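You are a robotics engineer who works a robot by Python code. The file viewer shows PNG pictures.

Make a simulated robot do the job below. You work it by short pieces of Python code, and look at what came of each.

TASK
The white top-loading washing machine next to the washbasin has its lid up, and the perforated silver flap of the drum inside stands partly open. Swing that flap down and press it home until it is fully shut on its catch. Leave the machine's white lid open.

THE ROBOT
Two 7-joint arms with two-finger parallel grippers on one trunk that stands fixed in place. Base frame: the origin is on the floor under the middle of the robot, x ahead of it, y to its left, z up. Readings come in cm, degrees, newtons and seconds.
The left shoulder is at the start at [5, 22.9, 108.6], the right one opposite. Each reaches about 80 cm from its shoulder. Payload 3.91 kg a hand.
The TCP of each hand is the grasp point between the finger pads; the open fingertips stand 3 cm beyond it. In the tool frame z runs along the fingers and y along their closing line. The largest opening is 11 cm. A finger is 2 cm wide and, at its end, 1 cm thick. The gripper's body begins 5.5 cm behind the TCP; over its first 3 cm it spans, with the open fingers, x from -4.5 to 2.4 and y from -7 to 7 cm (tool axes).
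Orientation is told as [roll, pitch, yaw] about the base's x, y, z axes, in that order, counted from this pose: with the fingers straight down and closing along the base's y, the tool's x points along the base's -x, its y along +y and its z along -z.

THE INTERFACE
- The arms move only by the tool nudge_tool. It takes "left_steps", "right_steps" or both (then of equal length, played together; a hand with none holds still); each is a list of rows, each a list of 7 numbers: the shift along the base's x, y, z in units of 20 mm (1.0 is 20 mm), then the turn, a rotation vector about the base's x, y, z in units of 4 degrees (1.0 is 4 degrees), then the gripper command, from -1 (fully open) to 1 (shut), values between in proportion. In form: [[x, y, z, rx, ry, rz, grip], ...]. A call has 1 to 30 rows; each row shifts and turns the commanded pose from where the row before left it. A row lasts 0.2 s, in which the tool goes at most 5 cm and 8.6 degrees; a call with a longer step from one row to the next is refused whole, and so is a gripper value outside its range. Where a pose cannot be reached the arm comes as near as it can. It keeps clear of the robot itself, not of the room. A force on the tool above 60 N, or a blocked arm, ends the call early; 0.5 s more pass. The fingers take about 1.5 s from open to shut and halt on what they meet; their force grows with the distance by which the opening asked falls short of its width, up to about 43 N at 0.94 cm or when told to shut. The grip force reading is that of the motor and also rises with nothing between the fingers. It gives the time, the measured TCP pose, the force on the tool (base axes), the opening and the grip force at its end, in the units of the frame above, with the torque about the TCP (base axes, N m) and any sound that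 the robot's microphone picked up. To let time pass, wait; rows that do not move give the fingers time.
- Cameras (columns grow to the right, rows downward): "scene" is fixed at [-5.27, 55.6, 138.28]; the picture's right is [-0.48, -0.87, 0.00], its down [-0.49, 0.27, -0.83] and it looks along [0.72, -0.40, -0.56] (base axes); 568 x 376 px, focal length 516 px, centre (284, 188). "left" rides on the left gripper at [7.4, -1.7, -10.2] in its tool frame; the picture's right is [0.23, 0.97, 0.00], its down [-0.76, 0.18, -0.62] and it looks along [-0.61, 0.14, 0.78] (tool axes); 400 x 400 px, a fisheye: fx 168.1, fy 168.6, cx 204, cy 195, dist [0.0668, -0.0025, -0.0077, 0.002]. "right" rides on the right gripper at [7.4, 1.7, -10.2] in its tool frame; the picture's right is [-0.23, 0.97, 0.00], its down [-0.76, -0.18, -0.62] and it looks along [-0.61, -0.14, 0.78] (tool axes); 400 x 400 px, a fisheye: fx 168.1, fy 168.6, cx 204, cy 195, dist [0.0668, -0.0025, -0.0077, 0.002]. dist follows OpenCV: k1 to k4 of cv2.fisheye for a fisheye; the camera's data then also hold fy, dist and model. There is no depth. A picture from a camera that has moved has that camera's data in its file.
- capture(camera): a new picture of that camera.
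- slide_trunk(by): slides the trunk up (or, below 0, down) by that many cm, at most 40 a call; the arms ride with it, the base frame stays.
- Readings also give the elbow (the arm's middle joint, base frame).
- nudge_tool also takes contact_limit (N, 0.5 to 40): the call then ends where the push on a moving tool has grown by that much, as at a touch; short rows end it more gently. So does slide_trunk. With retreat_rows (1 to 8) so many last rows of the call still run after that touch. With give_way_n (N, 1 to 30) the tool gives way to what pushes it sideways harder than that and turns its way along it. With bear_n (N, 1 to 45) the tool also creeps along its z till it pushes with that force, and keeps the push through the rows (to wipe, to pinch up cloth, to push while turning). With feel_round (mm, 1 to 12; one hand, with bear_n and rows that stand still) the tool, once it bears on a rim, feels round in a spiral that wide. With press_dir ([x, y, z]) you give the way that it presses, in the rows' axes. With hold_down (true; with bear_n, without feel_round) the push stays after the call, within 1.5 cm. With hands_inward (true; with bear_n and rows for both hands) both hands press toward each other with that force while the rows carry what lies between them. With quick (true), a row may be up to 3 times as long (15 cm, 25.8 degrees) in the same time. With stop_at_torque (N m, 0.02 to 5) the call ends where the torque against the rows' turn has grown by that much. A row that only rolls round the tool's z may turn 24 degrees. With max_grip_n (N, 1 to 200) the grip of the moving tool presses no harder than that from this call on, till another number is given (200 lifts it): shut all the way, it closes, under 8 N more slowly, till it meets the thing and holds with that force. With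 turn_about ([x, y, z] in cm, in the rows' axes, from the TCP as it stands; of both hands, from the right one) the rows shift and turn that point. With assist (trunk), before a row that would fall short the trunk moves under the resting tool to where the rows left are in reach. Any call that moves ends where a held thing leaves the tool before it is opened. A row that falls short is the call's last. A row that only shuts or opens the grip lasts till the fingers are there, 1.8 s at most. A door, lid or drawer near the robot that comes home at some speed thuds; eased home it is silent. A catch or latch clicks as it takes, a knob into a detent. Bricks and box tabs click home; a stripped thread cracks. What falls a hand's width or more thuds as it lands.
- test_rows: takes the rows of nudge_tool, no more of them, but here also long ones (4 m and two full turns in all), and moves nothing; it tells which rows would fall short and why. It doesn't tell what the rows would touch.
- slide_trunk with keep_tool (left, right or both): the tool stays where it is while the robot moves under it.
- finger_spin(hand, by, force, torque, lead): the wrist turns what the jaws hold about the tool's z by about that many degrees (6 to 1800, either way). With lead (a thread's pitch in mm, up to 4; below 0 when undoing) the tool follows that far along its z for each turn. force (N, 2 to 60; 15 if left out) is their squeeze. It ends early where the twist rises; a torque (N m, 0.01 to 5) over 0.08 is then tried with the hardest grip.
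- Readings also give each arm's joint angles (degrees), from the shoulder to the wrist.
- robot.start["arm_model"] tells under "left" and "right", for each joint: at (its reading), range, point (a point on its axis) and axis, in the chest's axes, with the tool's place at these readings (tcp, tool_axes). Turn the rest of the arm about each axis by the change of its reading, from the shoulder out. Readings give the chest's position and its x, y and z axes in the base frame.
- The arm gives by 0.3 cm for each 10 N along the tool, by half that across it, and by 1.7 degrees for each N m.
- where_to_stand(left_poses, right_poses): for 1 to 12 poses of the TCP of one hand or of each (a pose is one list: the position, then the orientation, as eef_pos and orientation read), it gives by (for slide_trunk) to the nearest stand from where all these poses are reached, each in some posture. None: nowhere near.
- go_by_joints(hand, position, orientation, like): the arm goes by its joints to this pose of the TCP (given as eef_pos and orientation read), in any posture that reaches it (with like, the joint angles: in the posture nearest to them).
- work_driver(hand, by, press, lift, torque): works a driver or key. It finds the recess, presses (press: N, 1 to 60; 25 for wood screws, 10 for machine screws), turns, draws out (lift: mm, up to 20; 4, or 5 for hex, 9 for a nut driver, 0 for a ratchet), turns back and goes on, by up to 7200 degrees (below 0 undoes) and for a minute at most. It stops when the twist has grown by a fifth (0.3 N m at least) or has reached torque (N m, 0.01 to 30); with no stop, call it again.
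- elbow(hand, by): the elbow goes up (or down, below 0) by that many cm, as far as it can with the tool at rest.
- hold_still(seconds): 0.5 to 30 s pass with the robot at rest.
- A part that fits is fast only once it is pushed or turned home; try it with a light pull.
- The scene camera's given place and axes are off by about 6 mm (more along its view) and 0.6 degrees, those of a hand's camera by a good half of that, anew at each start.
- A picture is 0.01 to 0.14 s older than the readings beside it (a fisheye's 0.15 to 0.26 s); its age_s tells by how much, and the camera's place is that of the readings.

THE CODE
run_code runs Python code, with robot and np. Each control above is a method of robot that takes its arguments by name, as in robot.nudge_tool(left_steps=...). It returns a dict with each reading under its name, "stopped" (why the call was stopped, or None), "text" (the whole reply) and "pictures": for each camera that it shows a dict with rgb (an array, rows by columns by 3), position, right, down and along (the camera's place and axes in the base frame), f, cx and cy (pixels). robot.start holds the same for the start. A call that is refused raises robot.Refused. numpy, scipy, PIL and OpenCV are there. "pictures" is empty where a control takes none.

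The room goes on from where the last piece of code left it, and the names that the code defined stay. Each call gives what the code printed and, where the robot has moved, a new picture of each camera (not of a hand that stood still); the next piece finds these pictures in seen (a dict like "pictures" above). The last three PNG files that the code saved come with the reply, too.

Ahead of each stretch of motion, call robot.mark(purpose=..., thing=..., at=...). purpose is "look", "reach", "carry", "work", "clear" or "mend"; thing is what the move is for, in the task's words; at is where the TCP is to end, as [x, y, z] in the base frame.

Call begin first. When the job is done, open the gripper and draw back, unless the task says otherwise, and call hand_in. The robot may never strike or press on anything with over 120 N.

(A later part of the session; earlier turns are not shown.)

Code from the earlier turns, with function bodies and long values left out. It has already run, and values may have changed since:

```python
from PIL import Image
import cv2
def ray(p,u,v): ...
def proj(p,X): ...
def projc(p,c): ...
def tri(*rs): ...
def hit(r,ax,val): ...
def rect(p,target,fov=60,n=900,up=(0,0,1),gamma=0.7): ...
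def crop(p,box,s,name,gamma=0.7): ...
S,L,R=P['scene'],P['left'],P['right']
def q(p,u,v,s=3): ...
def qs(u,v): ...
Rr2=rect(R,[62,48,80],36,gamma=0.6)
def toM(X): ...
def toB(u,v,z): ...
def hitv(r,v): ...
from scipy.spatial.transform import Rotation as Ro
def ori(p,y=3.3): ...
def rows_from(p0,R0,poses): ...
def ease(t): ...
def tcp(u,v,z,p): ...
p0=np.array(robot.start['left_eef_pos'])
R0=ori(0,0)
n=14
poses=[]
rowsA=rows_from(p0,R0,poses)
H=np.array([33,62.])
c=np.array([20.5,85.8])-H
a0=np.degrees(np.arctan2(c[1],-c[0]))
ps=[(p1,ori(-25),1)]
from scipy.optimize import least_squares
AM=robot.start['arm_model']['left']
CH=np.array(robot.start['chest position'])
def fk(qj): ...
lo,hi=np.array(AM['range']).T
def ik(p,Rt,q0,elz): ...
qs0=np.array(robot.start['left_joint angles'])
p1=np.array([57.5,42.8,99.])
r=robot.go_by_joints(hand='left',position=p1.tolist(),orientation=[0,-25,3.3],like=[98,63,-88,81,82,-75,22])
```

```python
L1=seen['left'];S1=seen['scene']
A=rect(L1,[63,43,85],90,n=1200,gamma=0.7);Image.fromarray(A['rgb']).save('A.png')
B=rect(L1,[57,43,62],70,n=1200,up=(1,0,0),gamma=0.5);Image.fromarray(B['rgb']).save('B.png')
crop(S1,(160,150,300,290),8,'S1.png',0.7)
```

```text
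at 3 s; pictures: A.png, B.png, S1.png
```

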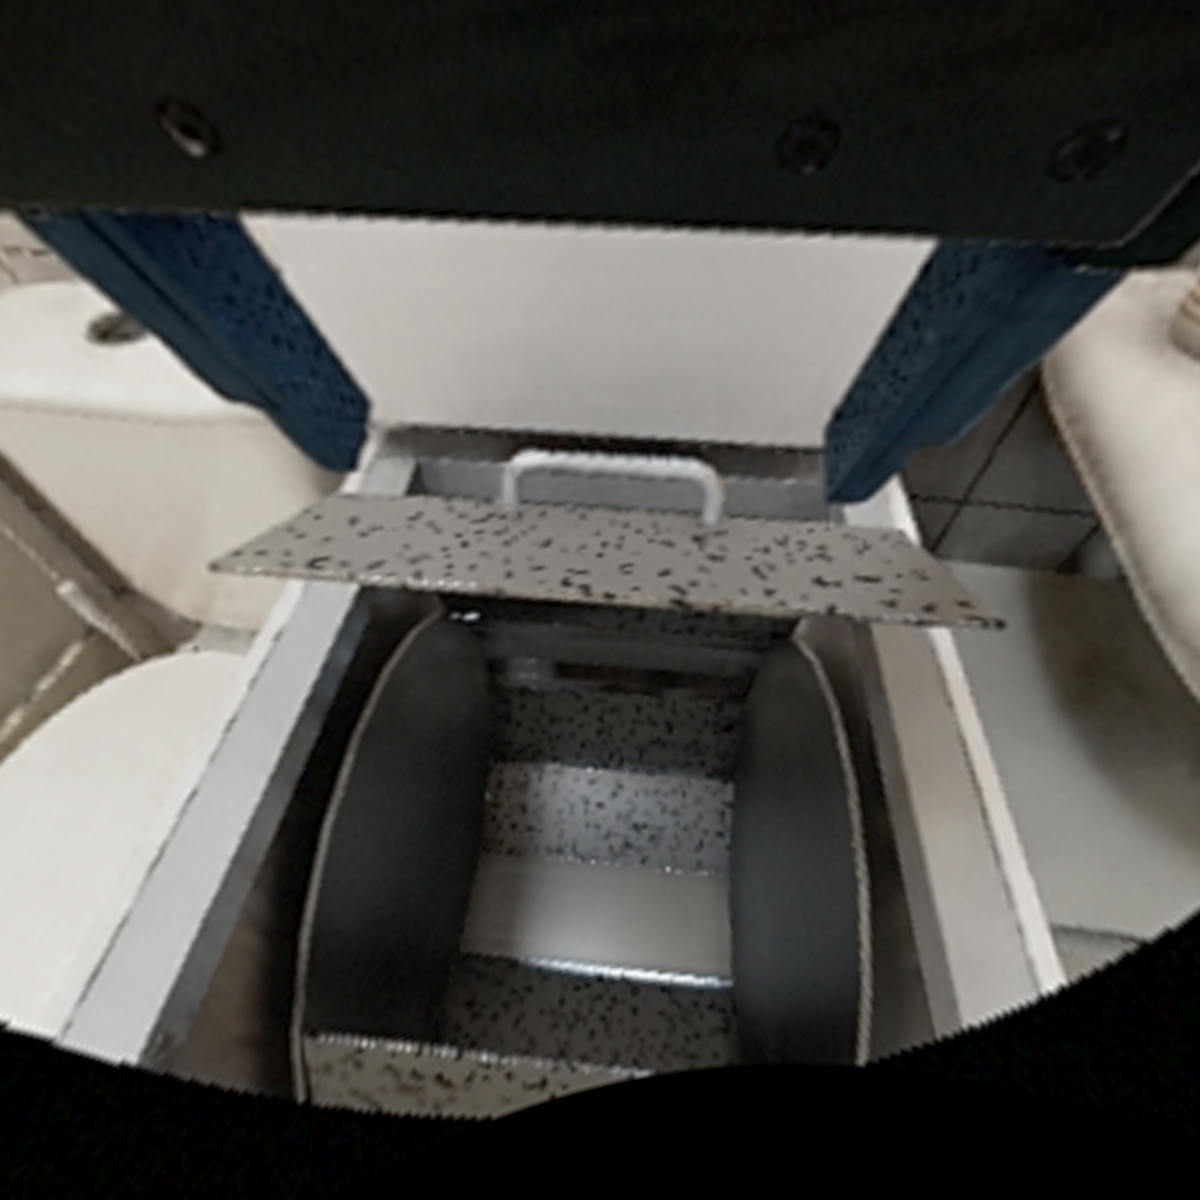

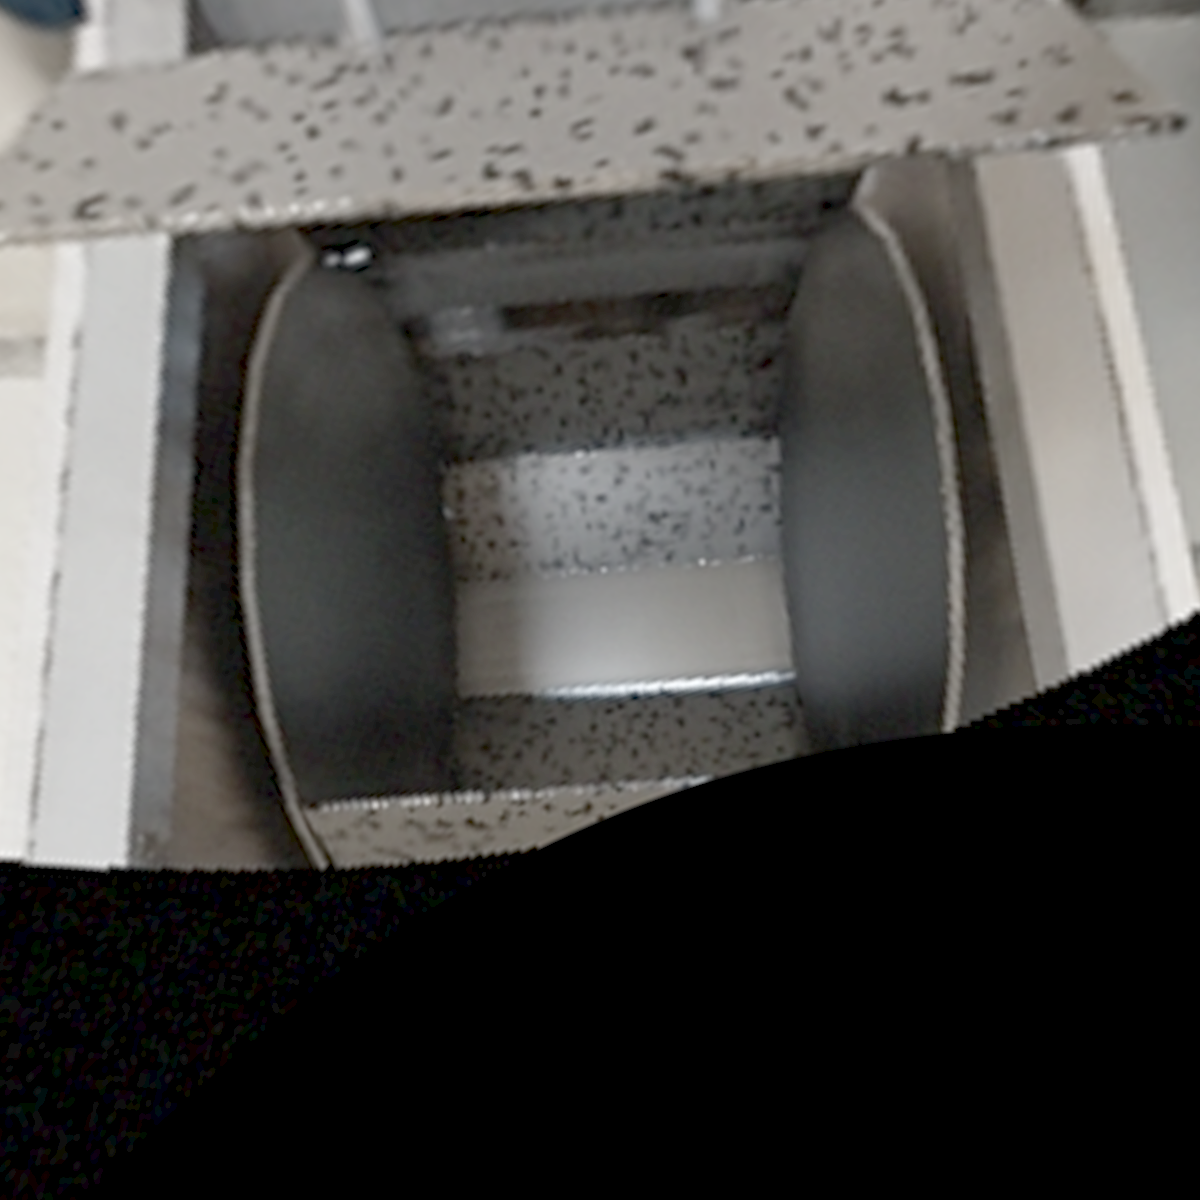

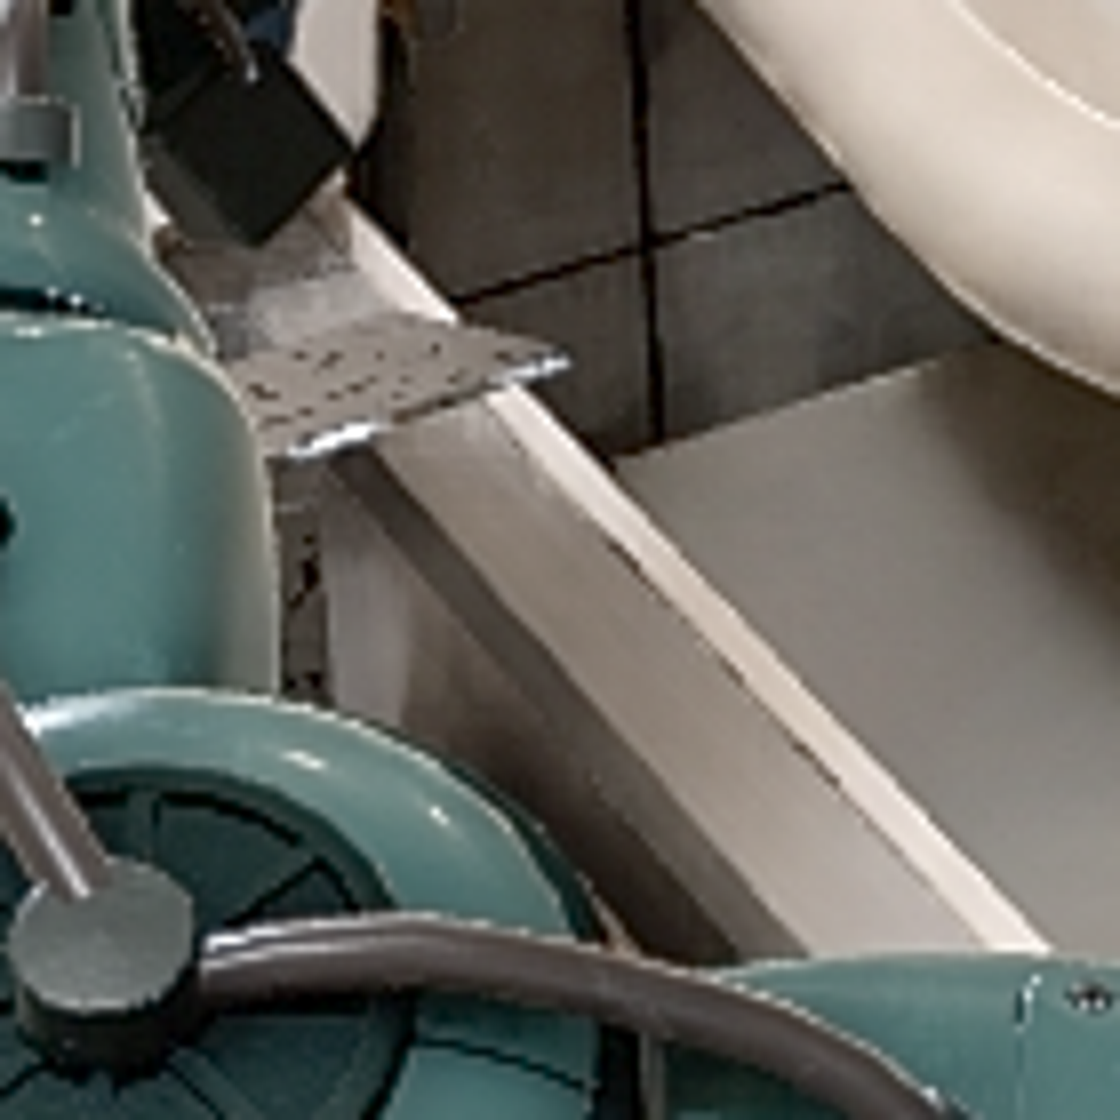

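```python
def T(*rs):
    X,e=tri(*rs);return toM(X),e
def q1(u,v): return ray(S1,(u+.5)/8-.5+160,(v+.5)/8-.5+150)
print('corner L',T(qs(308,592),ray(Rr2,277,248),ray(A,209,568)), T(ray(Rr2,277,248),ray(A,209,568)),T(qs(308,592),ray(A,209,568)))
print('corner R',T(q1(570,360),ray(A,1006,625)))
print('foot L',T(qs(630,388),ray(Rr2,545,325),ray(A,510,508)))
print('foot R',T(qs(975,270),ray(A,711,522)))
print('handle top',T(qs(775,242),ray(A,613,463)))
print('facet end L',T(qs(265,510),ray(A,330,494)),hitv(ray(A,330,494),14.3))
for v in (13.5,14,14.5,15):
    print(v,'hinge',hitv(ray(B,308,255),v),hitv(ray(B,855,205),-v),'lip',hitv(ray(B,303,805),v))
    print('  rimL',np.array([hitv(ray(B,*p),v)[[0,2]] for p in [(280,290),(255,370),(245,480),(250,600),(265,700),(295,805)]]).tolist())
    print('  rimR',np.array([hitv(ray(B,*p),-v)[[0,2]] for p in [(885,235),(922,320),(945,430),(957,540),(957,640),(950,725)]]).tolist())
print('top edges',[toM(hit(ray(A,*p),2,77.3)) for p in [(138,1060),(358,590),(418,460),(962,1025),(870,625)]])
```

```text
corner L (array([16.55, 14.9 , 87.46]), [0.19, 0.31, 0.19]) (array([17.42, 16.12, 86.48]), [0.06, 0.06]) (array([16.41, 14.84, 87.78]), [0.01, 0.01])
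corner R (array([ 15.37, -14.  ,  89.1 ]), [0.24, 0.24])
foot L (array([24.89,  5.19, 84.03]), [0.23, 0.37, 0.22])
foot R (array([25.7 , -5.3 , 83.66]), [0.2, 0.2])
handle top (array([27.71, -0.07, 85.45]), [0.12, 0.12])
facet end L (array([25.51, 15.  , 83.81]), [0.03, 0.03]) [24.54 14.3  84.65]
13.5 hinge [30.19 13.5  67.94] [ 29.18 -13.5   69.35] lip [ 3.04 13.5  66.94]
  rimL [[26.17, 71.01], [20.95, 73.14], [15.81, 73.61], [11.03, 72.76], [7.22, 71.1], [3.04, 67.82]]
  rimR [[25.1, 72.65], [19.52, 75.15], [14.77, 75.62], [10.75, 75.07], [7.38, 73.55], [4.47, 71.46]]
14 hinge [31.1  14.   66.74] [ 30.36 -14.    67.8 ] lip [ 3.07 14.   65.71]
  rimL [[26.94, 69.91], [21.56, 72.1], [16.25, 72.59], [11.31, 71.72], [7.38, 70.0], [3.07, 66.61]]
  rimR [[26.1, 71.24], [20.28, 73.85], [15.31, 74.33], [11.12, 73.76], [7.61, 72.18], [4.57, 70.0]]
14.5 hinge [32.   14.5  65.54] [ 31.53 -14.5   66.24] lip [ 3.1  14.5  64.47]
  rimL [[27.72, 68.81], [22.16, 71.07], [16.69, 71.57], [11.6, 70.67], [7.54, 68.9], [3.1, 65.41]]
  rimR [[27.09, 69.83], [21.03, 72.54], [15.86, 73.05], [11.49, 72.46], [7.83, 70.81], [4.67, 68.54]]
15 hinge [32.91 15.   64.34] [ 32.7  -15.    64.69] lip [ 3.12 15.   63.24]
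  rimL [[28.49, 67.7], [22.77, 70.03], [17.13, 70.55], [11.88, 69.62], [7.71, 67.8], [3.13, 64.2]]
  rimR [[28.09, 68.42], [21.78, 71.24], [16.4, 71.77], [11.86, 71.15], [8.06, 69.44], [4.77, 67.07]]
top edges [array([ 1.36, 15.07, 77.3 ]), array([24.19, 15.04, 77.3 ]), array([36.89, 15.1 , 77.3 ]), array([  5.5 , -15.47,  77.3 ]), array([ 24.59, -15.47,  77.3 ])]
at 3 s; pictures: none, as the robot has not moved
```

```python
H=np.array([32.2,65.2]);E=np.array([16.3,87.9]);F=np.array([25.5,83.9]);tt=(F-E)/np.linalg.norm(F-E);nn=np.array([-tt[1],tt[0]])
def rot2(a):a=np.radians(a);return np.array([[np.cos(a),-np.sin(a)],[np.sin(a),np.cos(a)]])
def arc(d,s=4.5,off=0):
    M=rot2(d);Pp=H+M@(E+s*tt-H);n=M@nn
    p=-25+27*min(d/48,1)
    dirv=np.array([-np.sin(np.radians(p)),-np.cos(np.radians(p))])
    c=Pp+n*(abs(dirv[0]*n[1]-dirv[1]*n[0])+off)
    return tcp(c[0],0,c[1],p),ori(p),1.0
pc=arc(0)[0];print(pc,arc(55)[0])
ctrl=pc+np.array([1.2,0,4.5])
poses=[]
for i in range(1,11):
    t=i/10; s=0.75*ease(t)+0.25*t
    poses.append(((1-s)**2*p1+2*s*(1-s)*ctrl+s*s*pc,ori(-25),1.0))
poses+=[arc(d) for d in np.arange(1.25,10.1,1.25)]
full=poses+[arc(d) for d in np.arange(15,61,5)]
t=robot.test_rows(left_steps=rows_from(p1,ori(-25),full));print(t['text'])
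if 'every row' in t['text']:
    robot.mark(purpose='work',thing='perforated silver flap of the drum',at=poses[-1][0].tolist())
    r=robot.nudge_tool(left_steps=rows_from(p1,ori(-25),poses));print(r['text']);last=poses[-1]
```

```text
[63.83 43.37 89.51] [52.52 42.72 71.02]
every row is in reach
time_s: 7.0
left_eef_pos: [60.5, 43.27, 87.09]
left_orientation: [0.2, -19.5, 3.4]
left_ft_force: [-0.7, 0.5, 0.1]
left_moment: [-0.04, 0.0, 0.01]
left_width: 0.02
left_grip_force: 30.4
left_joint angles: [83.6, 54.7, -86.0, 66.7, 81.5, -68.7, 16.6]
left_elbow: [24.38, 46.89, 106.35]
right_eef_pos: [34.72, 5.53, 103.29]
right_orientation: [0.1, 0.0, 0.0]
right_ft_force: [0.4, -0.8, -0.9]
right_moment: [0.04, 0.01, 0.0]
right_width: 10.99
right_grip_force: 0.0
right_joint angles: [102.5, 5.2, -77.7, 97.0, -75.7, 101.4, -85.3]
right_elbow: [35.27, -23.87, 115.77]
left joints allow a turn about the tool's z of: [180.0, -150.0]
trunk travel left (down, up): [-30.6, 19.7]
chest position: [0.01, 0.01, 108.59]
chest axes: [[1.0, 0.0, 0.0], [0.0, 1.0, 0.0001], [0.0, -0.0001, 1.0]]
at 7 s; pictures: scene, left
```

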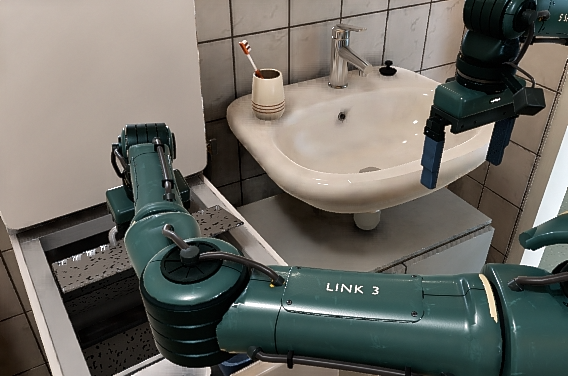

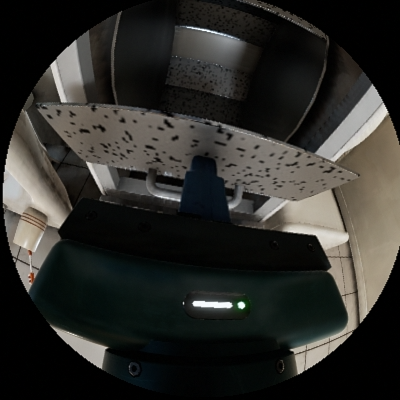

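```python
L2=seen['left'];S2=seen['scene'];c=robot.capture(camera='right');R2=c['pictures']['right']
def overlay(p,d,name,target,fov,up=(0,0,1)):
    Q=rect(p,target,fov,n=1000,up=up,gamma=0.65);im=Q['rgb'].copy()
    M=rot2(d);e=H+M@(E-H);f=H+M@(F-H);h=H+M@(np.array([27.5,85.7])-H)
    for a,v in [(e,14.5),(e,-14.5),(e,0),(f,14.5),(f,-14.5),(f,5.25),(f,-5.25),(h,0),(H,14.5),(H,-14.5)]:
        uv=proj(Q,toB(a[0],v,a[1]));cv2.circle(im,tuple(int(x) for x in uv),4,(255,0,0),1)
    Image.fromarray(im).save(name);return Q
Q1=overlay(L2,10,'a.png',[60,43,84],115,(1,0,0));Q2=overlay(S2,10,'b.png',[58,43,82],32);Q3=overlay(R2,10,'c.png',[58,47,78],42)
```

```text
at 7 s; pictures: a.png, b.png, c.png
```

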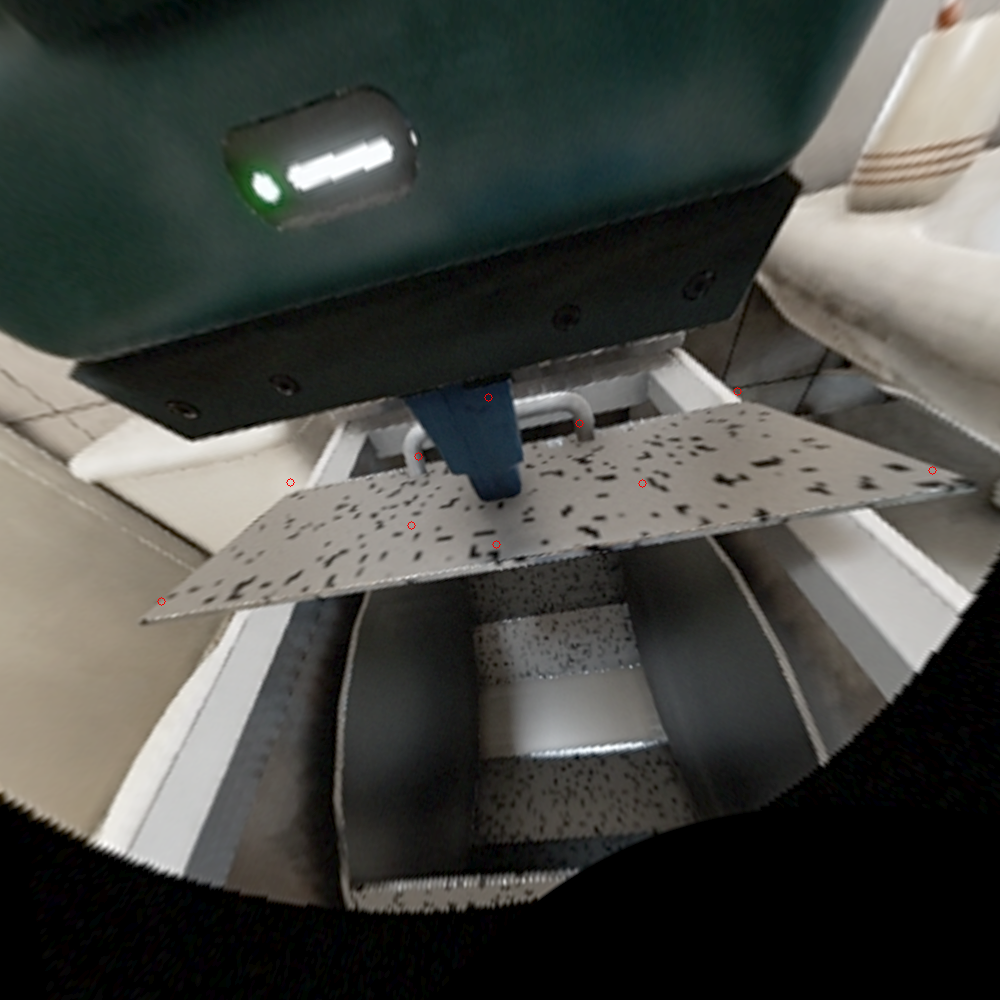

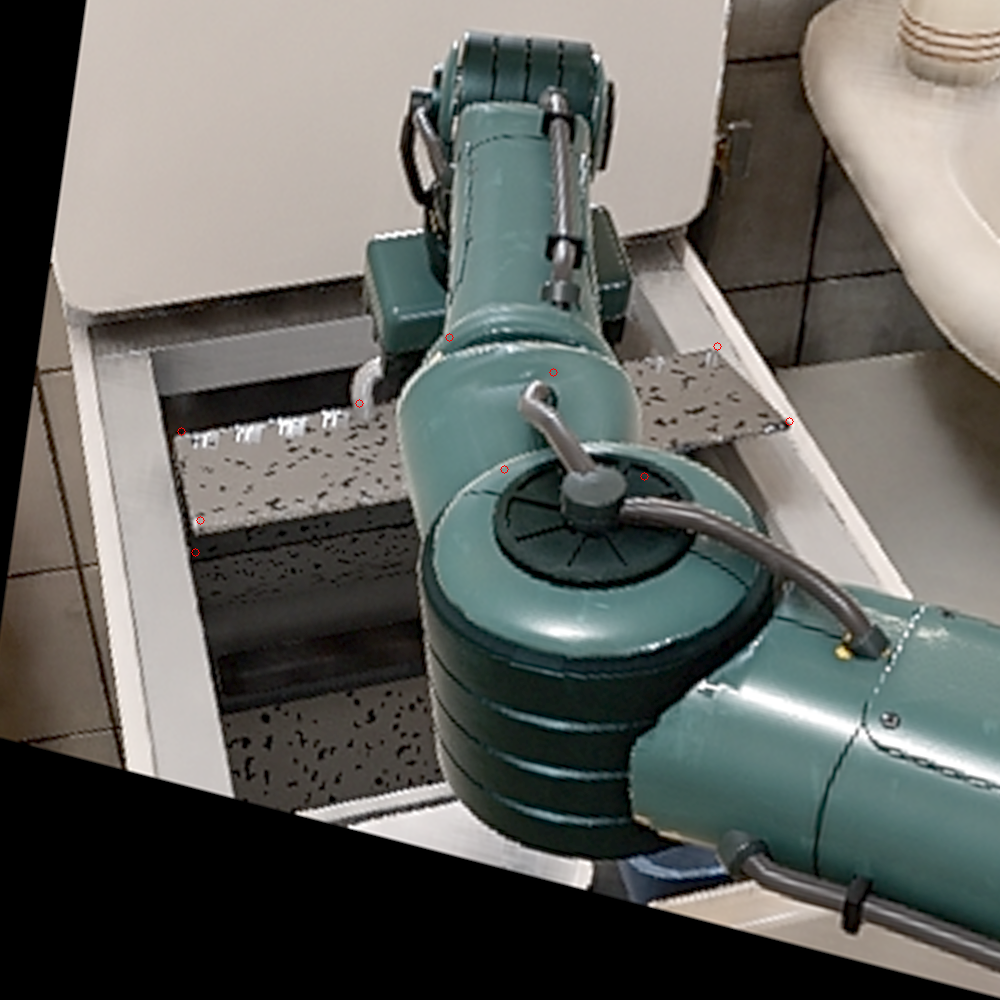

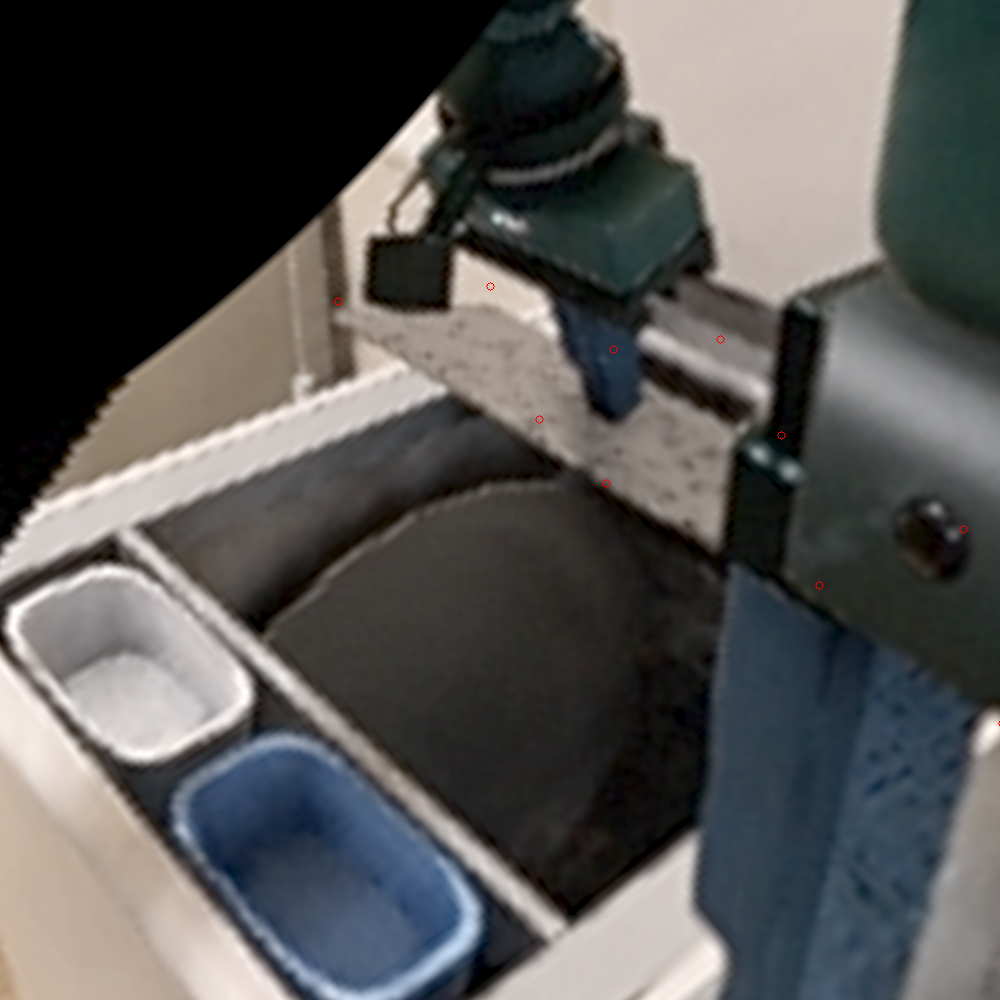

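```python
n=16
poses=[arc(10+35*(0.5*ease(i/n)+0.5*(1-(1-i/n)**1.5))) for i in range(1,n+1)]
robot.mark(purpose='work',thing='perforated silver flap of the drum',at=poses[-1][0].tolist())
r=robot.nudge_tool(left_steps=rows_from(last[0],last[1],poses));print(r['text']);last=poses[-1];print(last[0])
L3=robot.capture(camera='left')['pictures']['left'];R3=robot.capture(camera='right')['pictures']['right'];S3=robot.capture(camera='scene')['pictures']['scene']
Q1=overlay(L3,45,'a.png',[52,43,70],115,(1,0,0));Q2=overlay(S3,45,'b.png',[58,43,76],32);Q3=overlay(R3,45,'c.png',[54,47,76],42)
```

```text
time_s: 10.7
left_eef_pos: [53.45, 42.86, 75.01]
left_orientation: [-0.1, 0.0, 3.6]
left_ft_force: [-0.6, -0.3, 0.1]
left_moment: [0.02, -0.01, 0.0]
left_width: 0.02
left_grip_force: 29.7
left_joint angles: [73.8, 51.9, -91.1, 61.9, 87.9, -73.2, 13.8]
left_elbow: [24.76, 45.96, 102.86]
right_eef_pos: [34.71, 5.54, 103.29]
right_orientation: [0.0, 0.0, 0.0]
right_ft_force: [0.1, 0.4, 0.2]
right_moment: [0.01, -0.02, 0.0]
right_width: 10.99
right_grip_force: 0.2
right_joint angles: [102.6, 5.1, -77.6, 96.9, -75.6, 101.5, -85.3]
right_elbow: [35.27, -23.87, 115.77]
left joints allow a turn about the tool's z of: [180.0, -150.0]
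trunk travel left (down, up): [-30.6, 19.7]
chest position: [0.06, 0.1, 108.6]
chest axes: [[1.0, 0.0, 0.0], [0.0, 1.0, 0.0], [0.0, 0.0, 1.0]]
[53.36 42.77 75.  ]
at 11 s; pictures: scene, left, a.png, b.png, c.png
```

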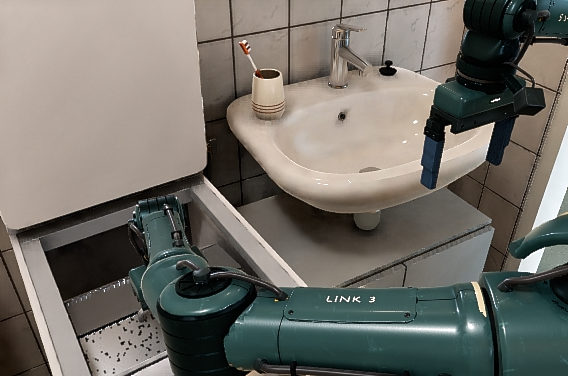

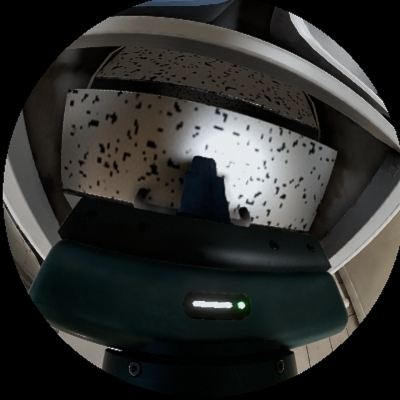

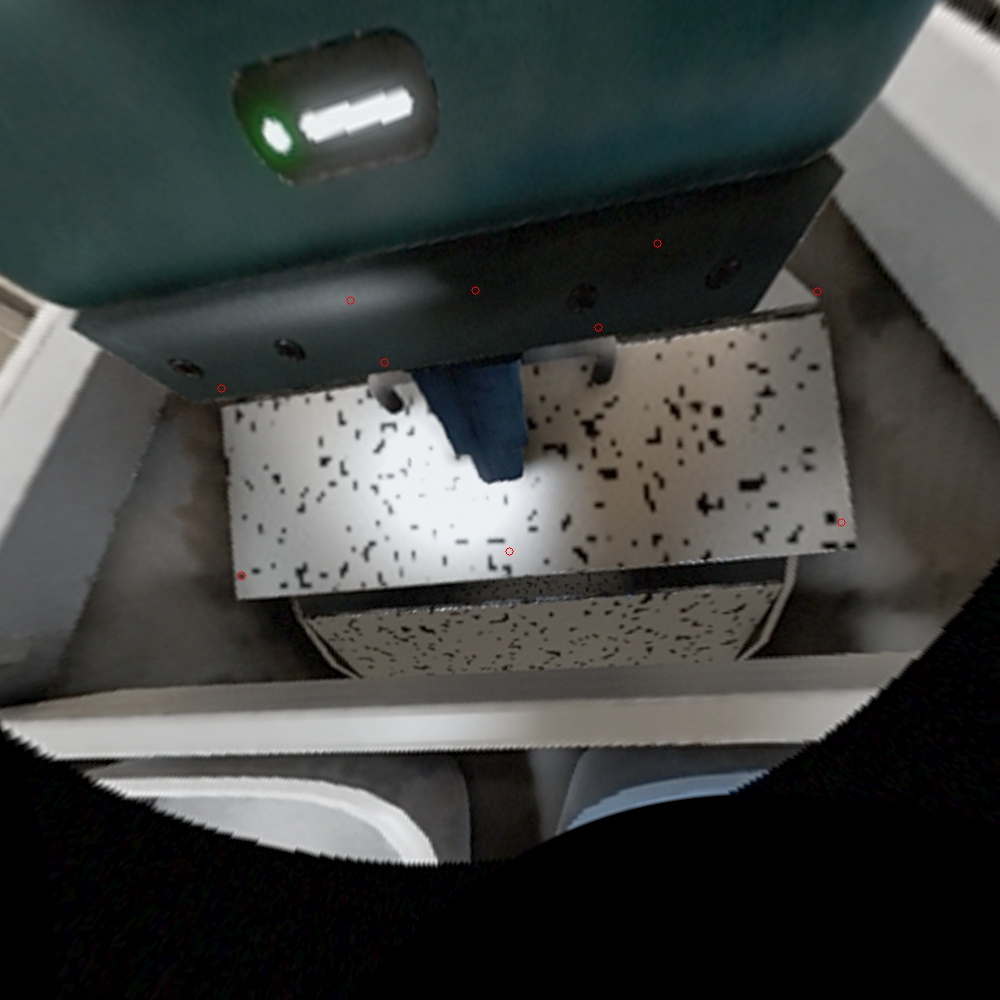

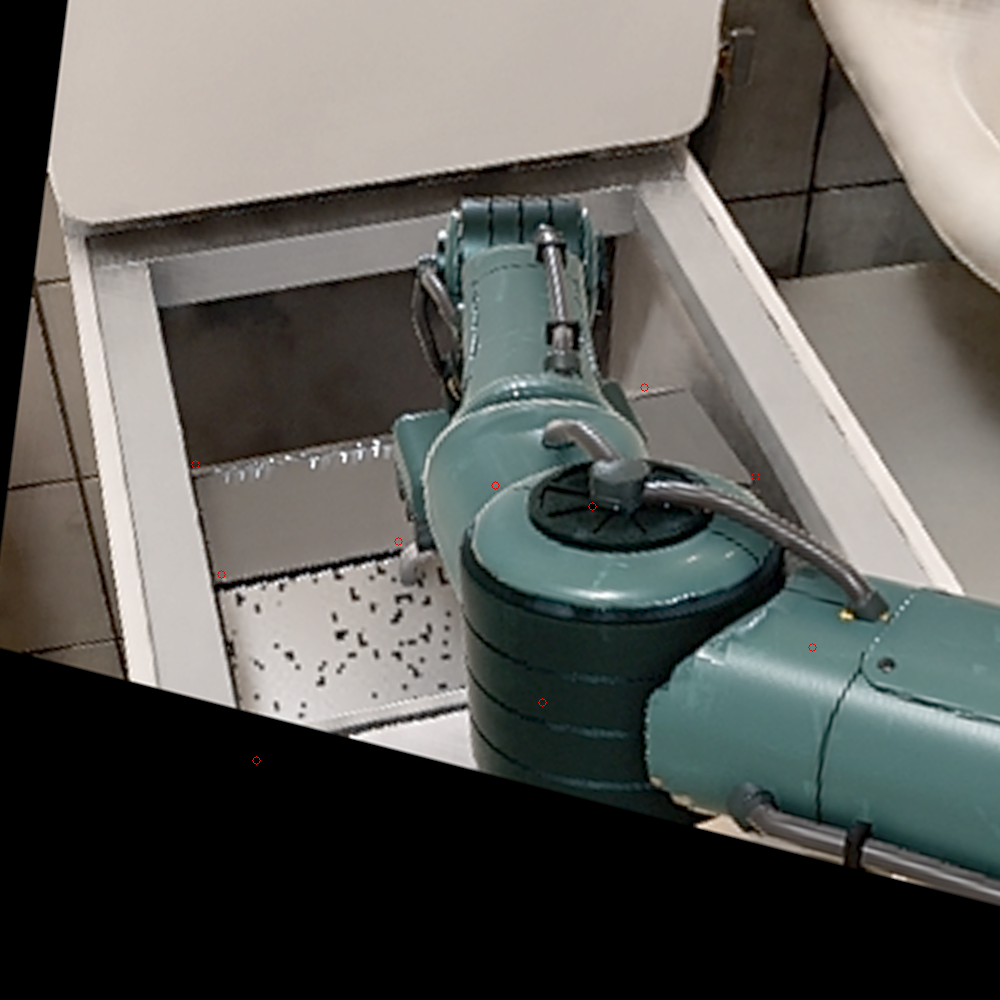

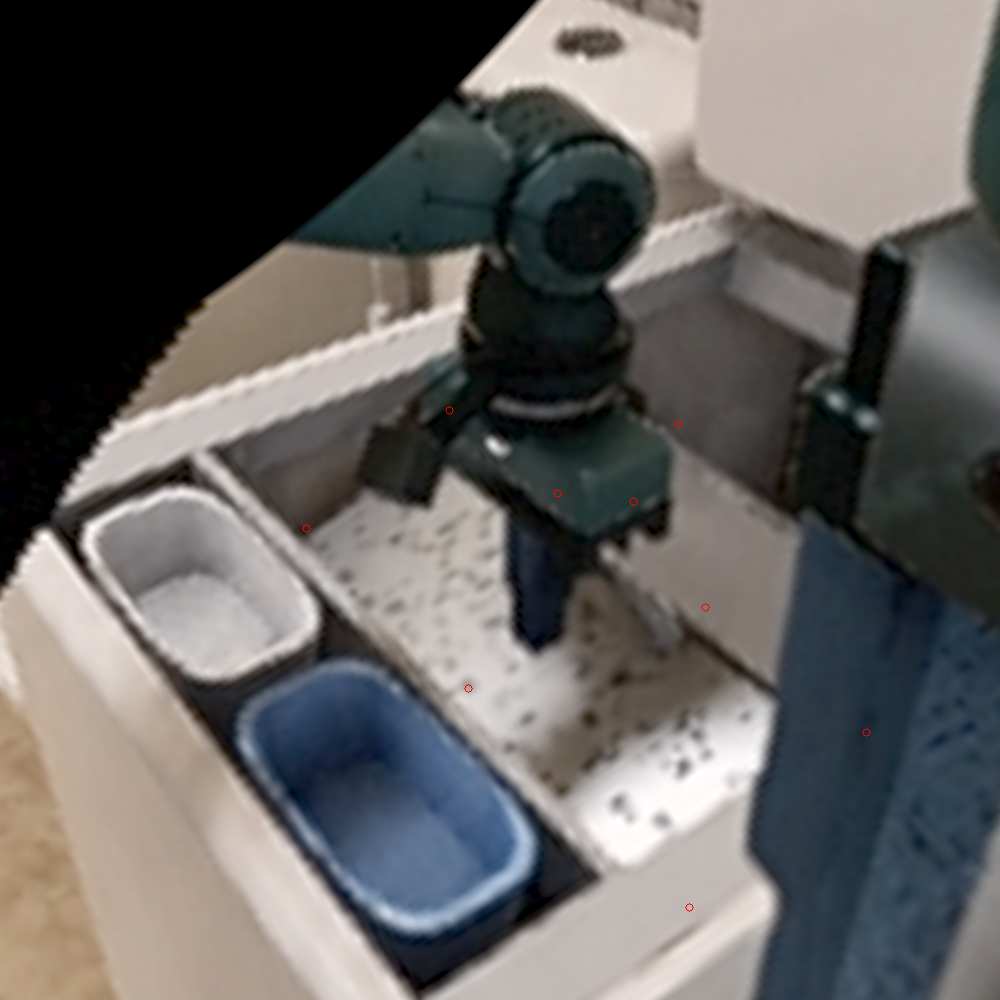

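```python
ds=list(np.arange(46,50.1,1.0))+list(np.arange(50.5,57.1,0.5))
poses=[arc(d,s=4.5-0.3*min((d-45)/5,1)) for d in ds]
robot.mark(purpose='work',thing='perforated silver flap of the drum',at=arc(54,4.2)[0].tolist())
r=robot.nudge_tool(left_steps=rows_from(last[0],last[1],poses),contact_limit=18);print(r['text']);print(poses[-1][0])
L4=robot.capture(camera='left')['pictures']['left'];R4=robot.capture(camera='right')['pictures']['right'];S4=robot.capture(camera='scene')['pictures']['scene']
Q1=overlay(L4,54,'a.png',[50,43,66],105,(1,0,0));Q2=overlay(S4,54,'b.png',[58,43,76],32);Q3=overlay(R4,54,'c.png',[54,47,76],42)
```

```text
time_s: 14.7
left_eef_pos: [52.22, 42.75, 70.58]
left_orientation: [0.1, 1.6, 3.5]
left_ft_force: [-1.4, 0.7, 11.6]
left_moment: [0.04, -0.07, 0.03]
left_width: 0.02
left_grip_force: 30.7
left_joint angles: [68.7, 49.8, -91.0, 58.4, 87.5, -69.8, 12.6]
left_elbow: [25.41, 45.25, 100.52]
right_eef_pos: [34.62, 5.56, 103.38]
right_orientation: [0.1, -0.1, 0.0]
right_ft_force: [0.3, -0.3, -0.6]
right_moment: [0.03, 0.01, 0.0]
right_width: 10.99
right_grip_force: 0.1
right_joint angles: [102.6, 5.1, -77.6, 97.0, -75.6, 101.5, -85.3]
right_elbow: [35.27, -23.87, 115.77]
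left joints allow a turn about the tool's z of: [180.0, -160.0]
trunk travel left (down, up): [-30.6, 19.7]
chest position: [-0.17, -0.02, 108.66]
chest axes: [[1.0, 0.0, 0.0011], [0.0, 1.0, 0.0008], [-0.0011, -0.0008, 1.0]]
heard: click
[52.18 42.7  70.03]
at 15 s; pictures: scene, left, a.png, b.png, c.png
```

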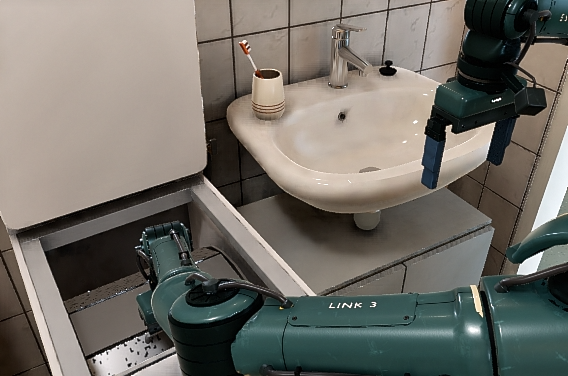

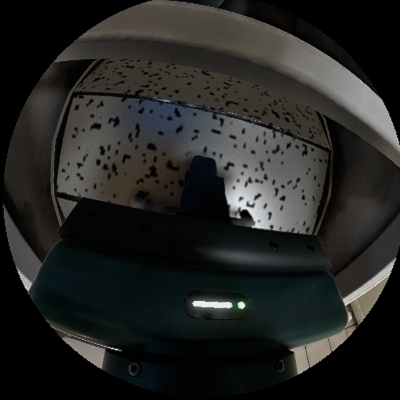

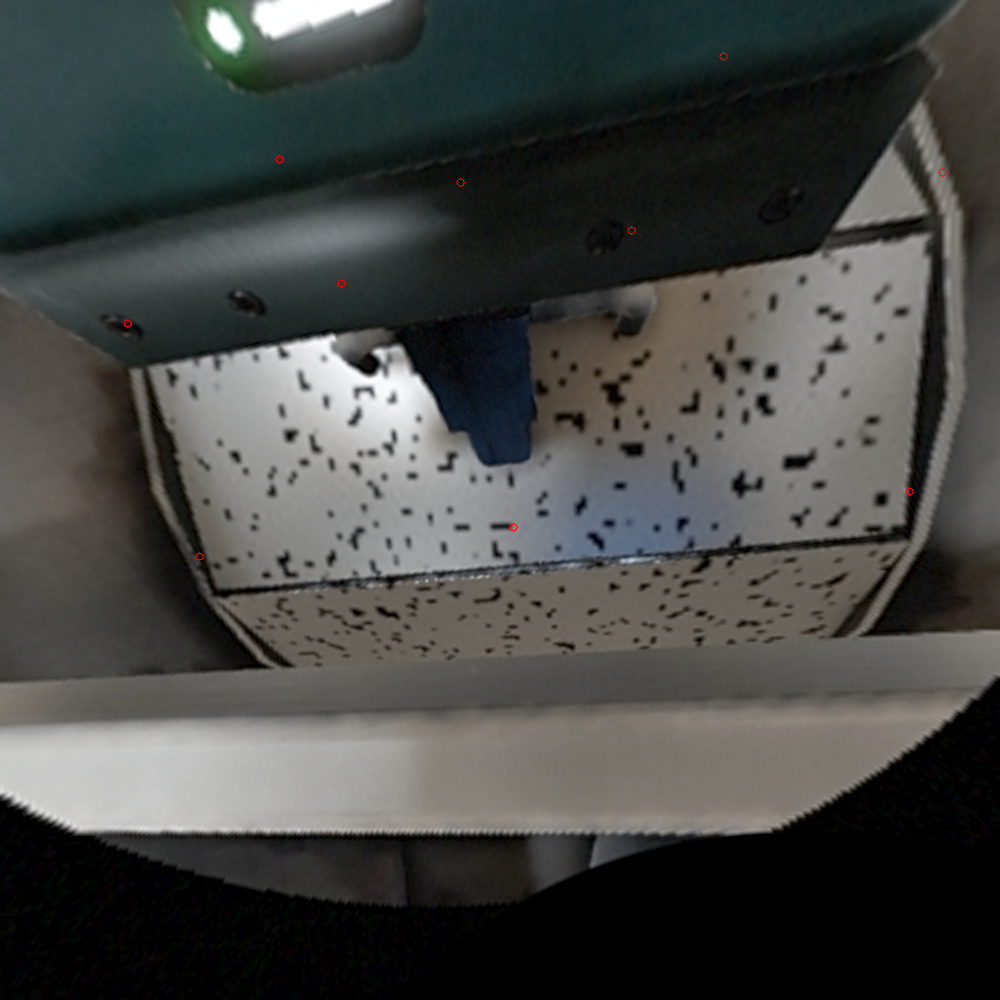

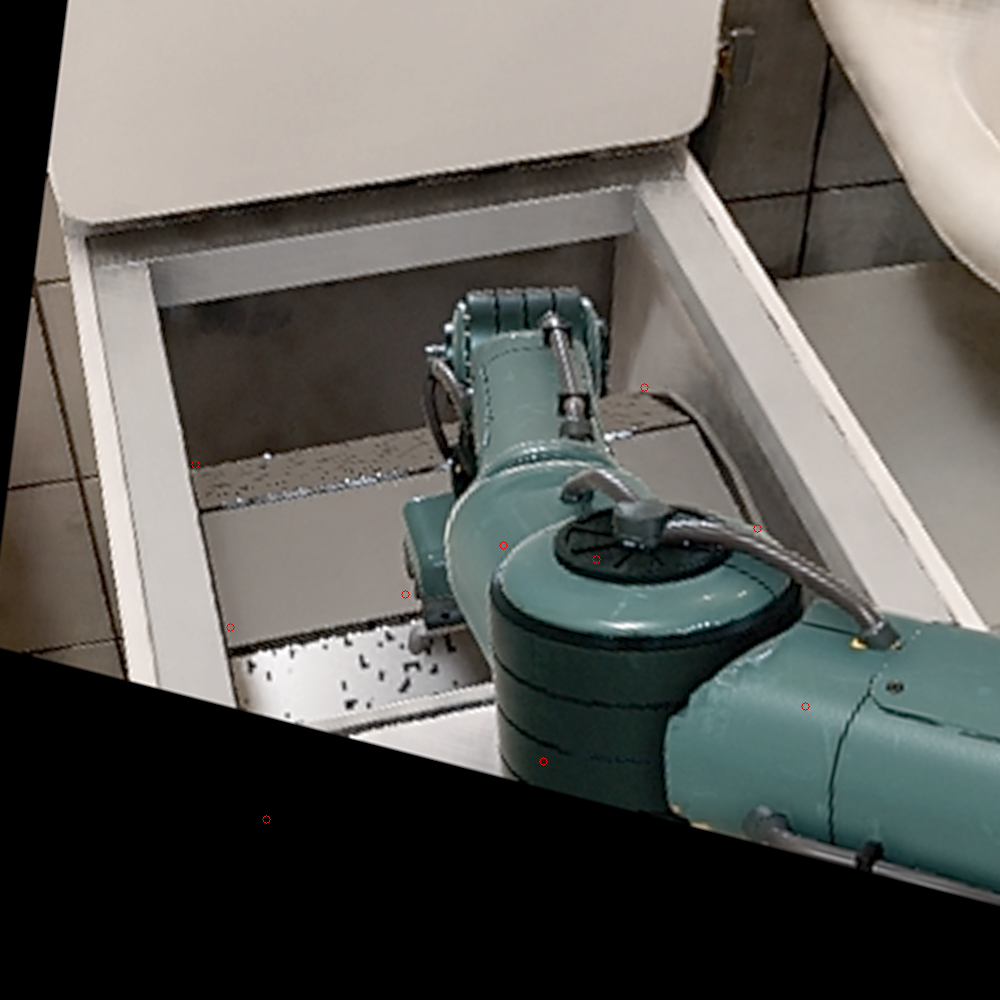

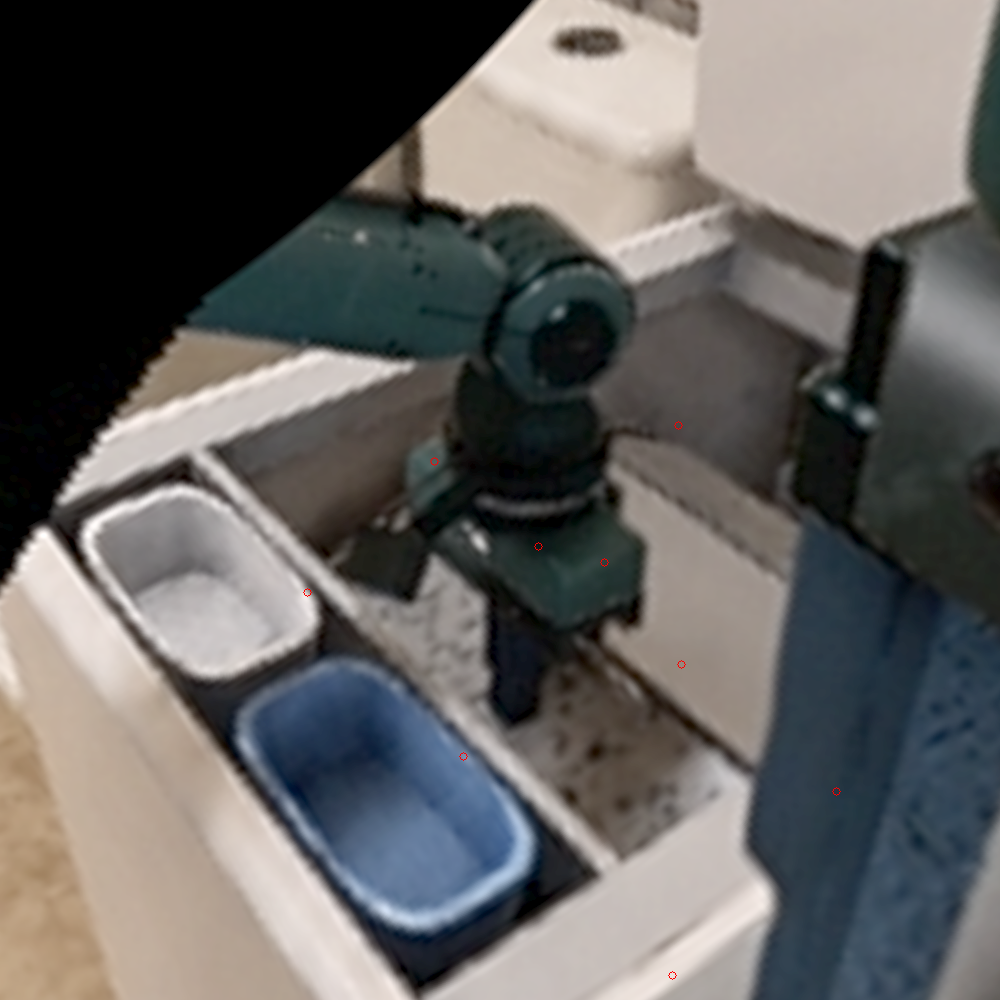

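```python
pa=poses[-1][0];pb=np.array([51.,42.6,98.]);n=14
out=[]
for i in range(1,n+1):
    s=ease(i/n);pp=pa+(pb-pa)*s
    out.append((pp,ori(2-2*s),1.0 if pp[2]<80 else -1.0))
robot.mark(purpose='clear',thing='perforated silver flap of the drum',at=pb.tolist())
r=robot.nudge_tool(left_steps=rows_from(pa,ori(2),out));print(r['text'])
L5=robot.capture(camera='left')['pictures']['left'];R5=robot.capture(camera='right')['pictures']['right'];S5=robot.capture(camera='scene')['pictures']['scene']
Image.fromarray(rect(L5,[56,43,68],70,n=1000,up=(1,0,0),gamma=.65)['rgb']).save('a.png')
Q2=overlay(S5,54,'b.png',[58,43,76],32);Q3=overlay(R5,54,'c.png',[54,47,76],42)
```

```text
time_s: 17.8
left_eef_pos: [50.94, 42.56, 98.02]
left_orientation: [0.3, 0.1, 3.5]
left_ft_force: [-0.2, 0.7, 0.0]
left_moment: [-0.03, 0.0, 0.02]
left_width: 10.97
left_grip_force: 0.1
left_joint angles: [96.0, 59.7, -83.5, 75.4, 89.8, -102.3, 19.3]
left_elbow: [22.09, 48.96, 110.77]
right_eef_pos: [34.77, 5.6, 103.14]
right_orientation: [0.0, 0.0, 0.0]
right_ft_force: [0.1, -0.9, 0.5]
right_moment: [-0.01, -0.02, 0.03]
right_width: 10.99
right_grip_force: 0.0
right_joint angles: [102.5, 5.2, -77.7, 97.0, -75.7, 101.5, -85.3]
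right_elbow: [35.27, -23.87, 115.77]
left joints allow a turn about the tool's z of: [190.0, -150.0]
trunk travel left (down, up): [-30.6, 19.7]
chest position: [-0.05, 0.01, 108.61]
chest axes: [[1.0, 0.0, 0.0], [0.0, 1.0, 0.0], [0.0, 0.0, 1.0]]
at 18 s; pictures: scene, left, a.png, b.png, c.png
```

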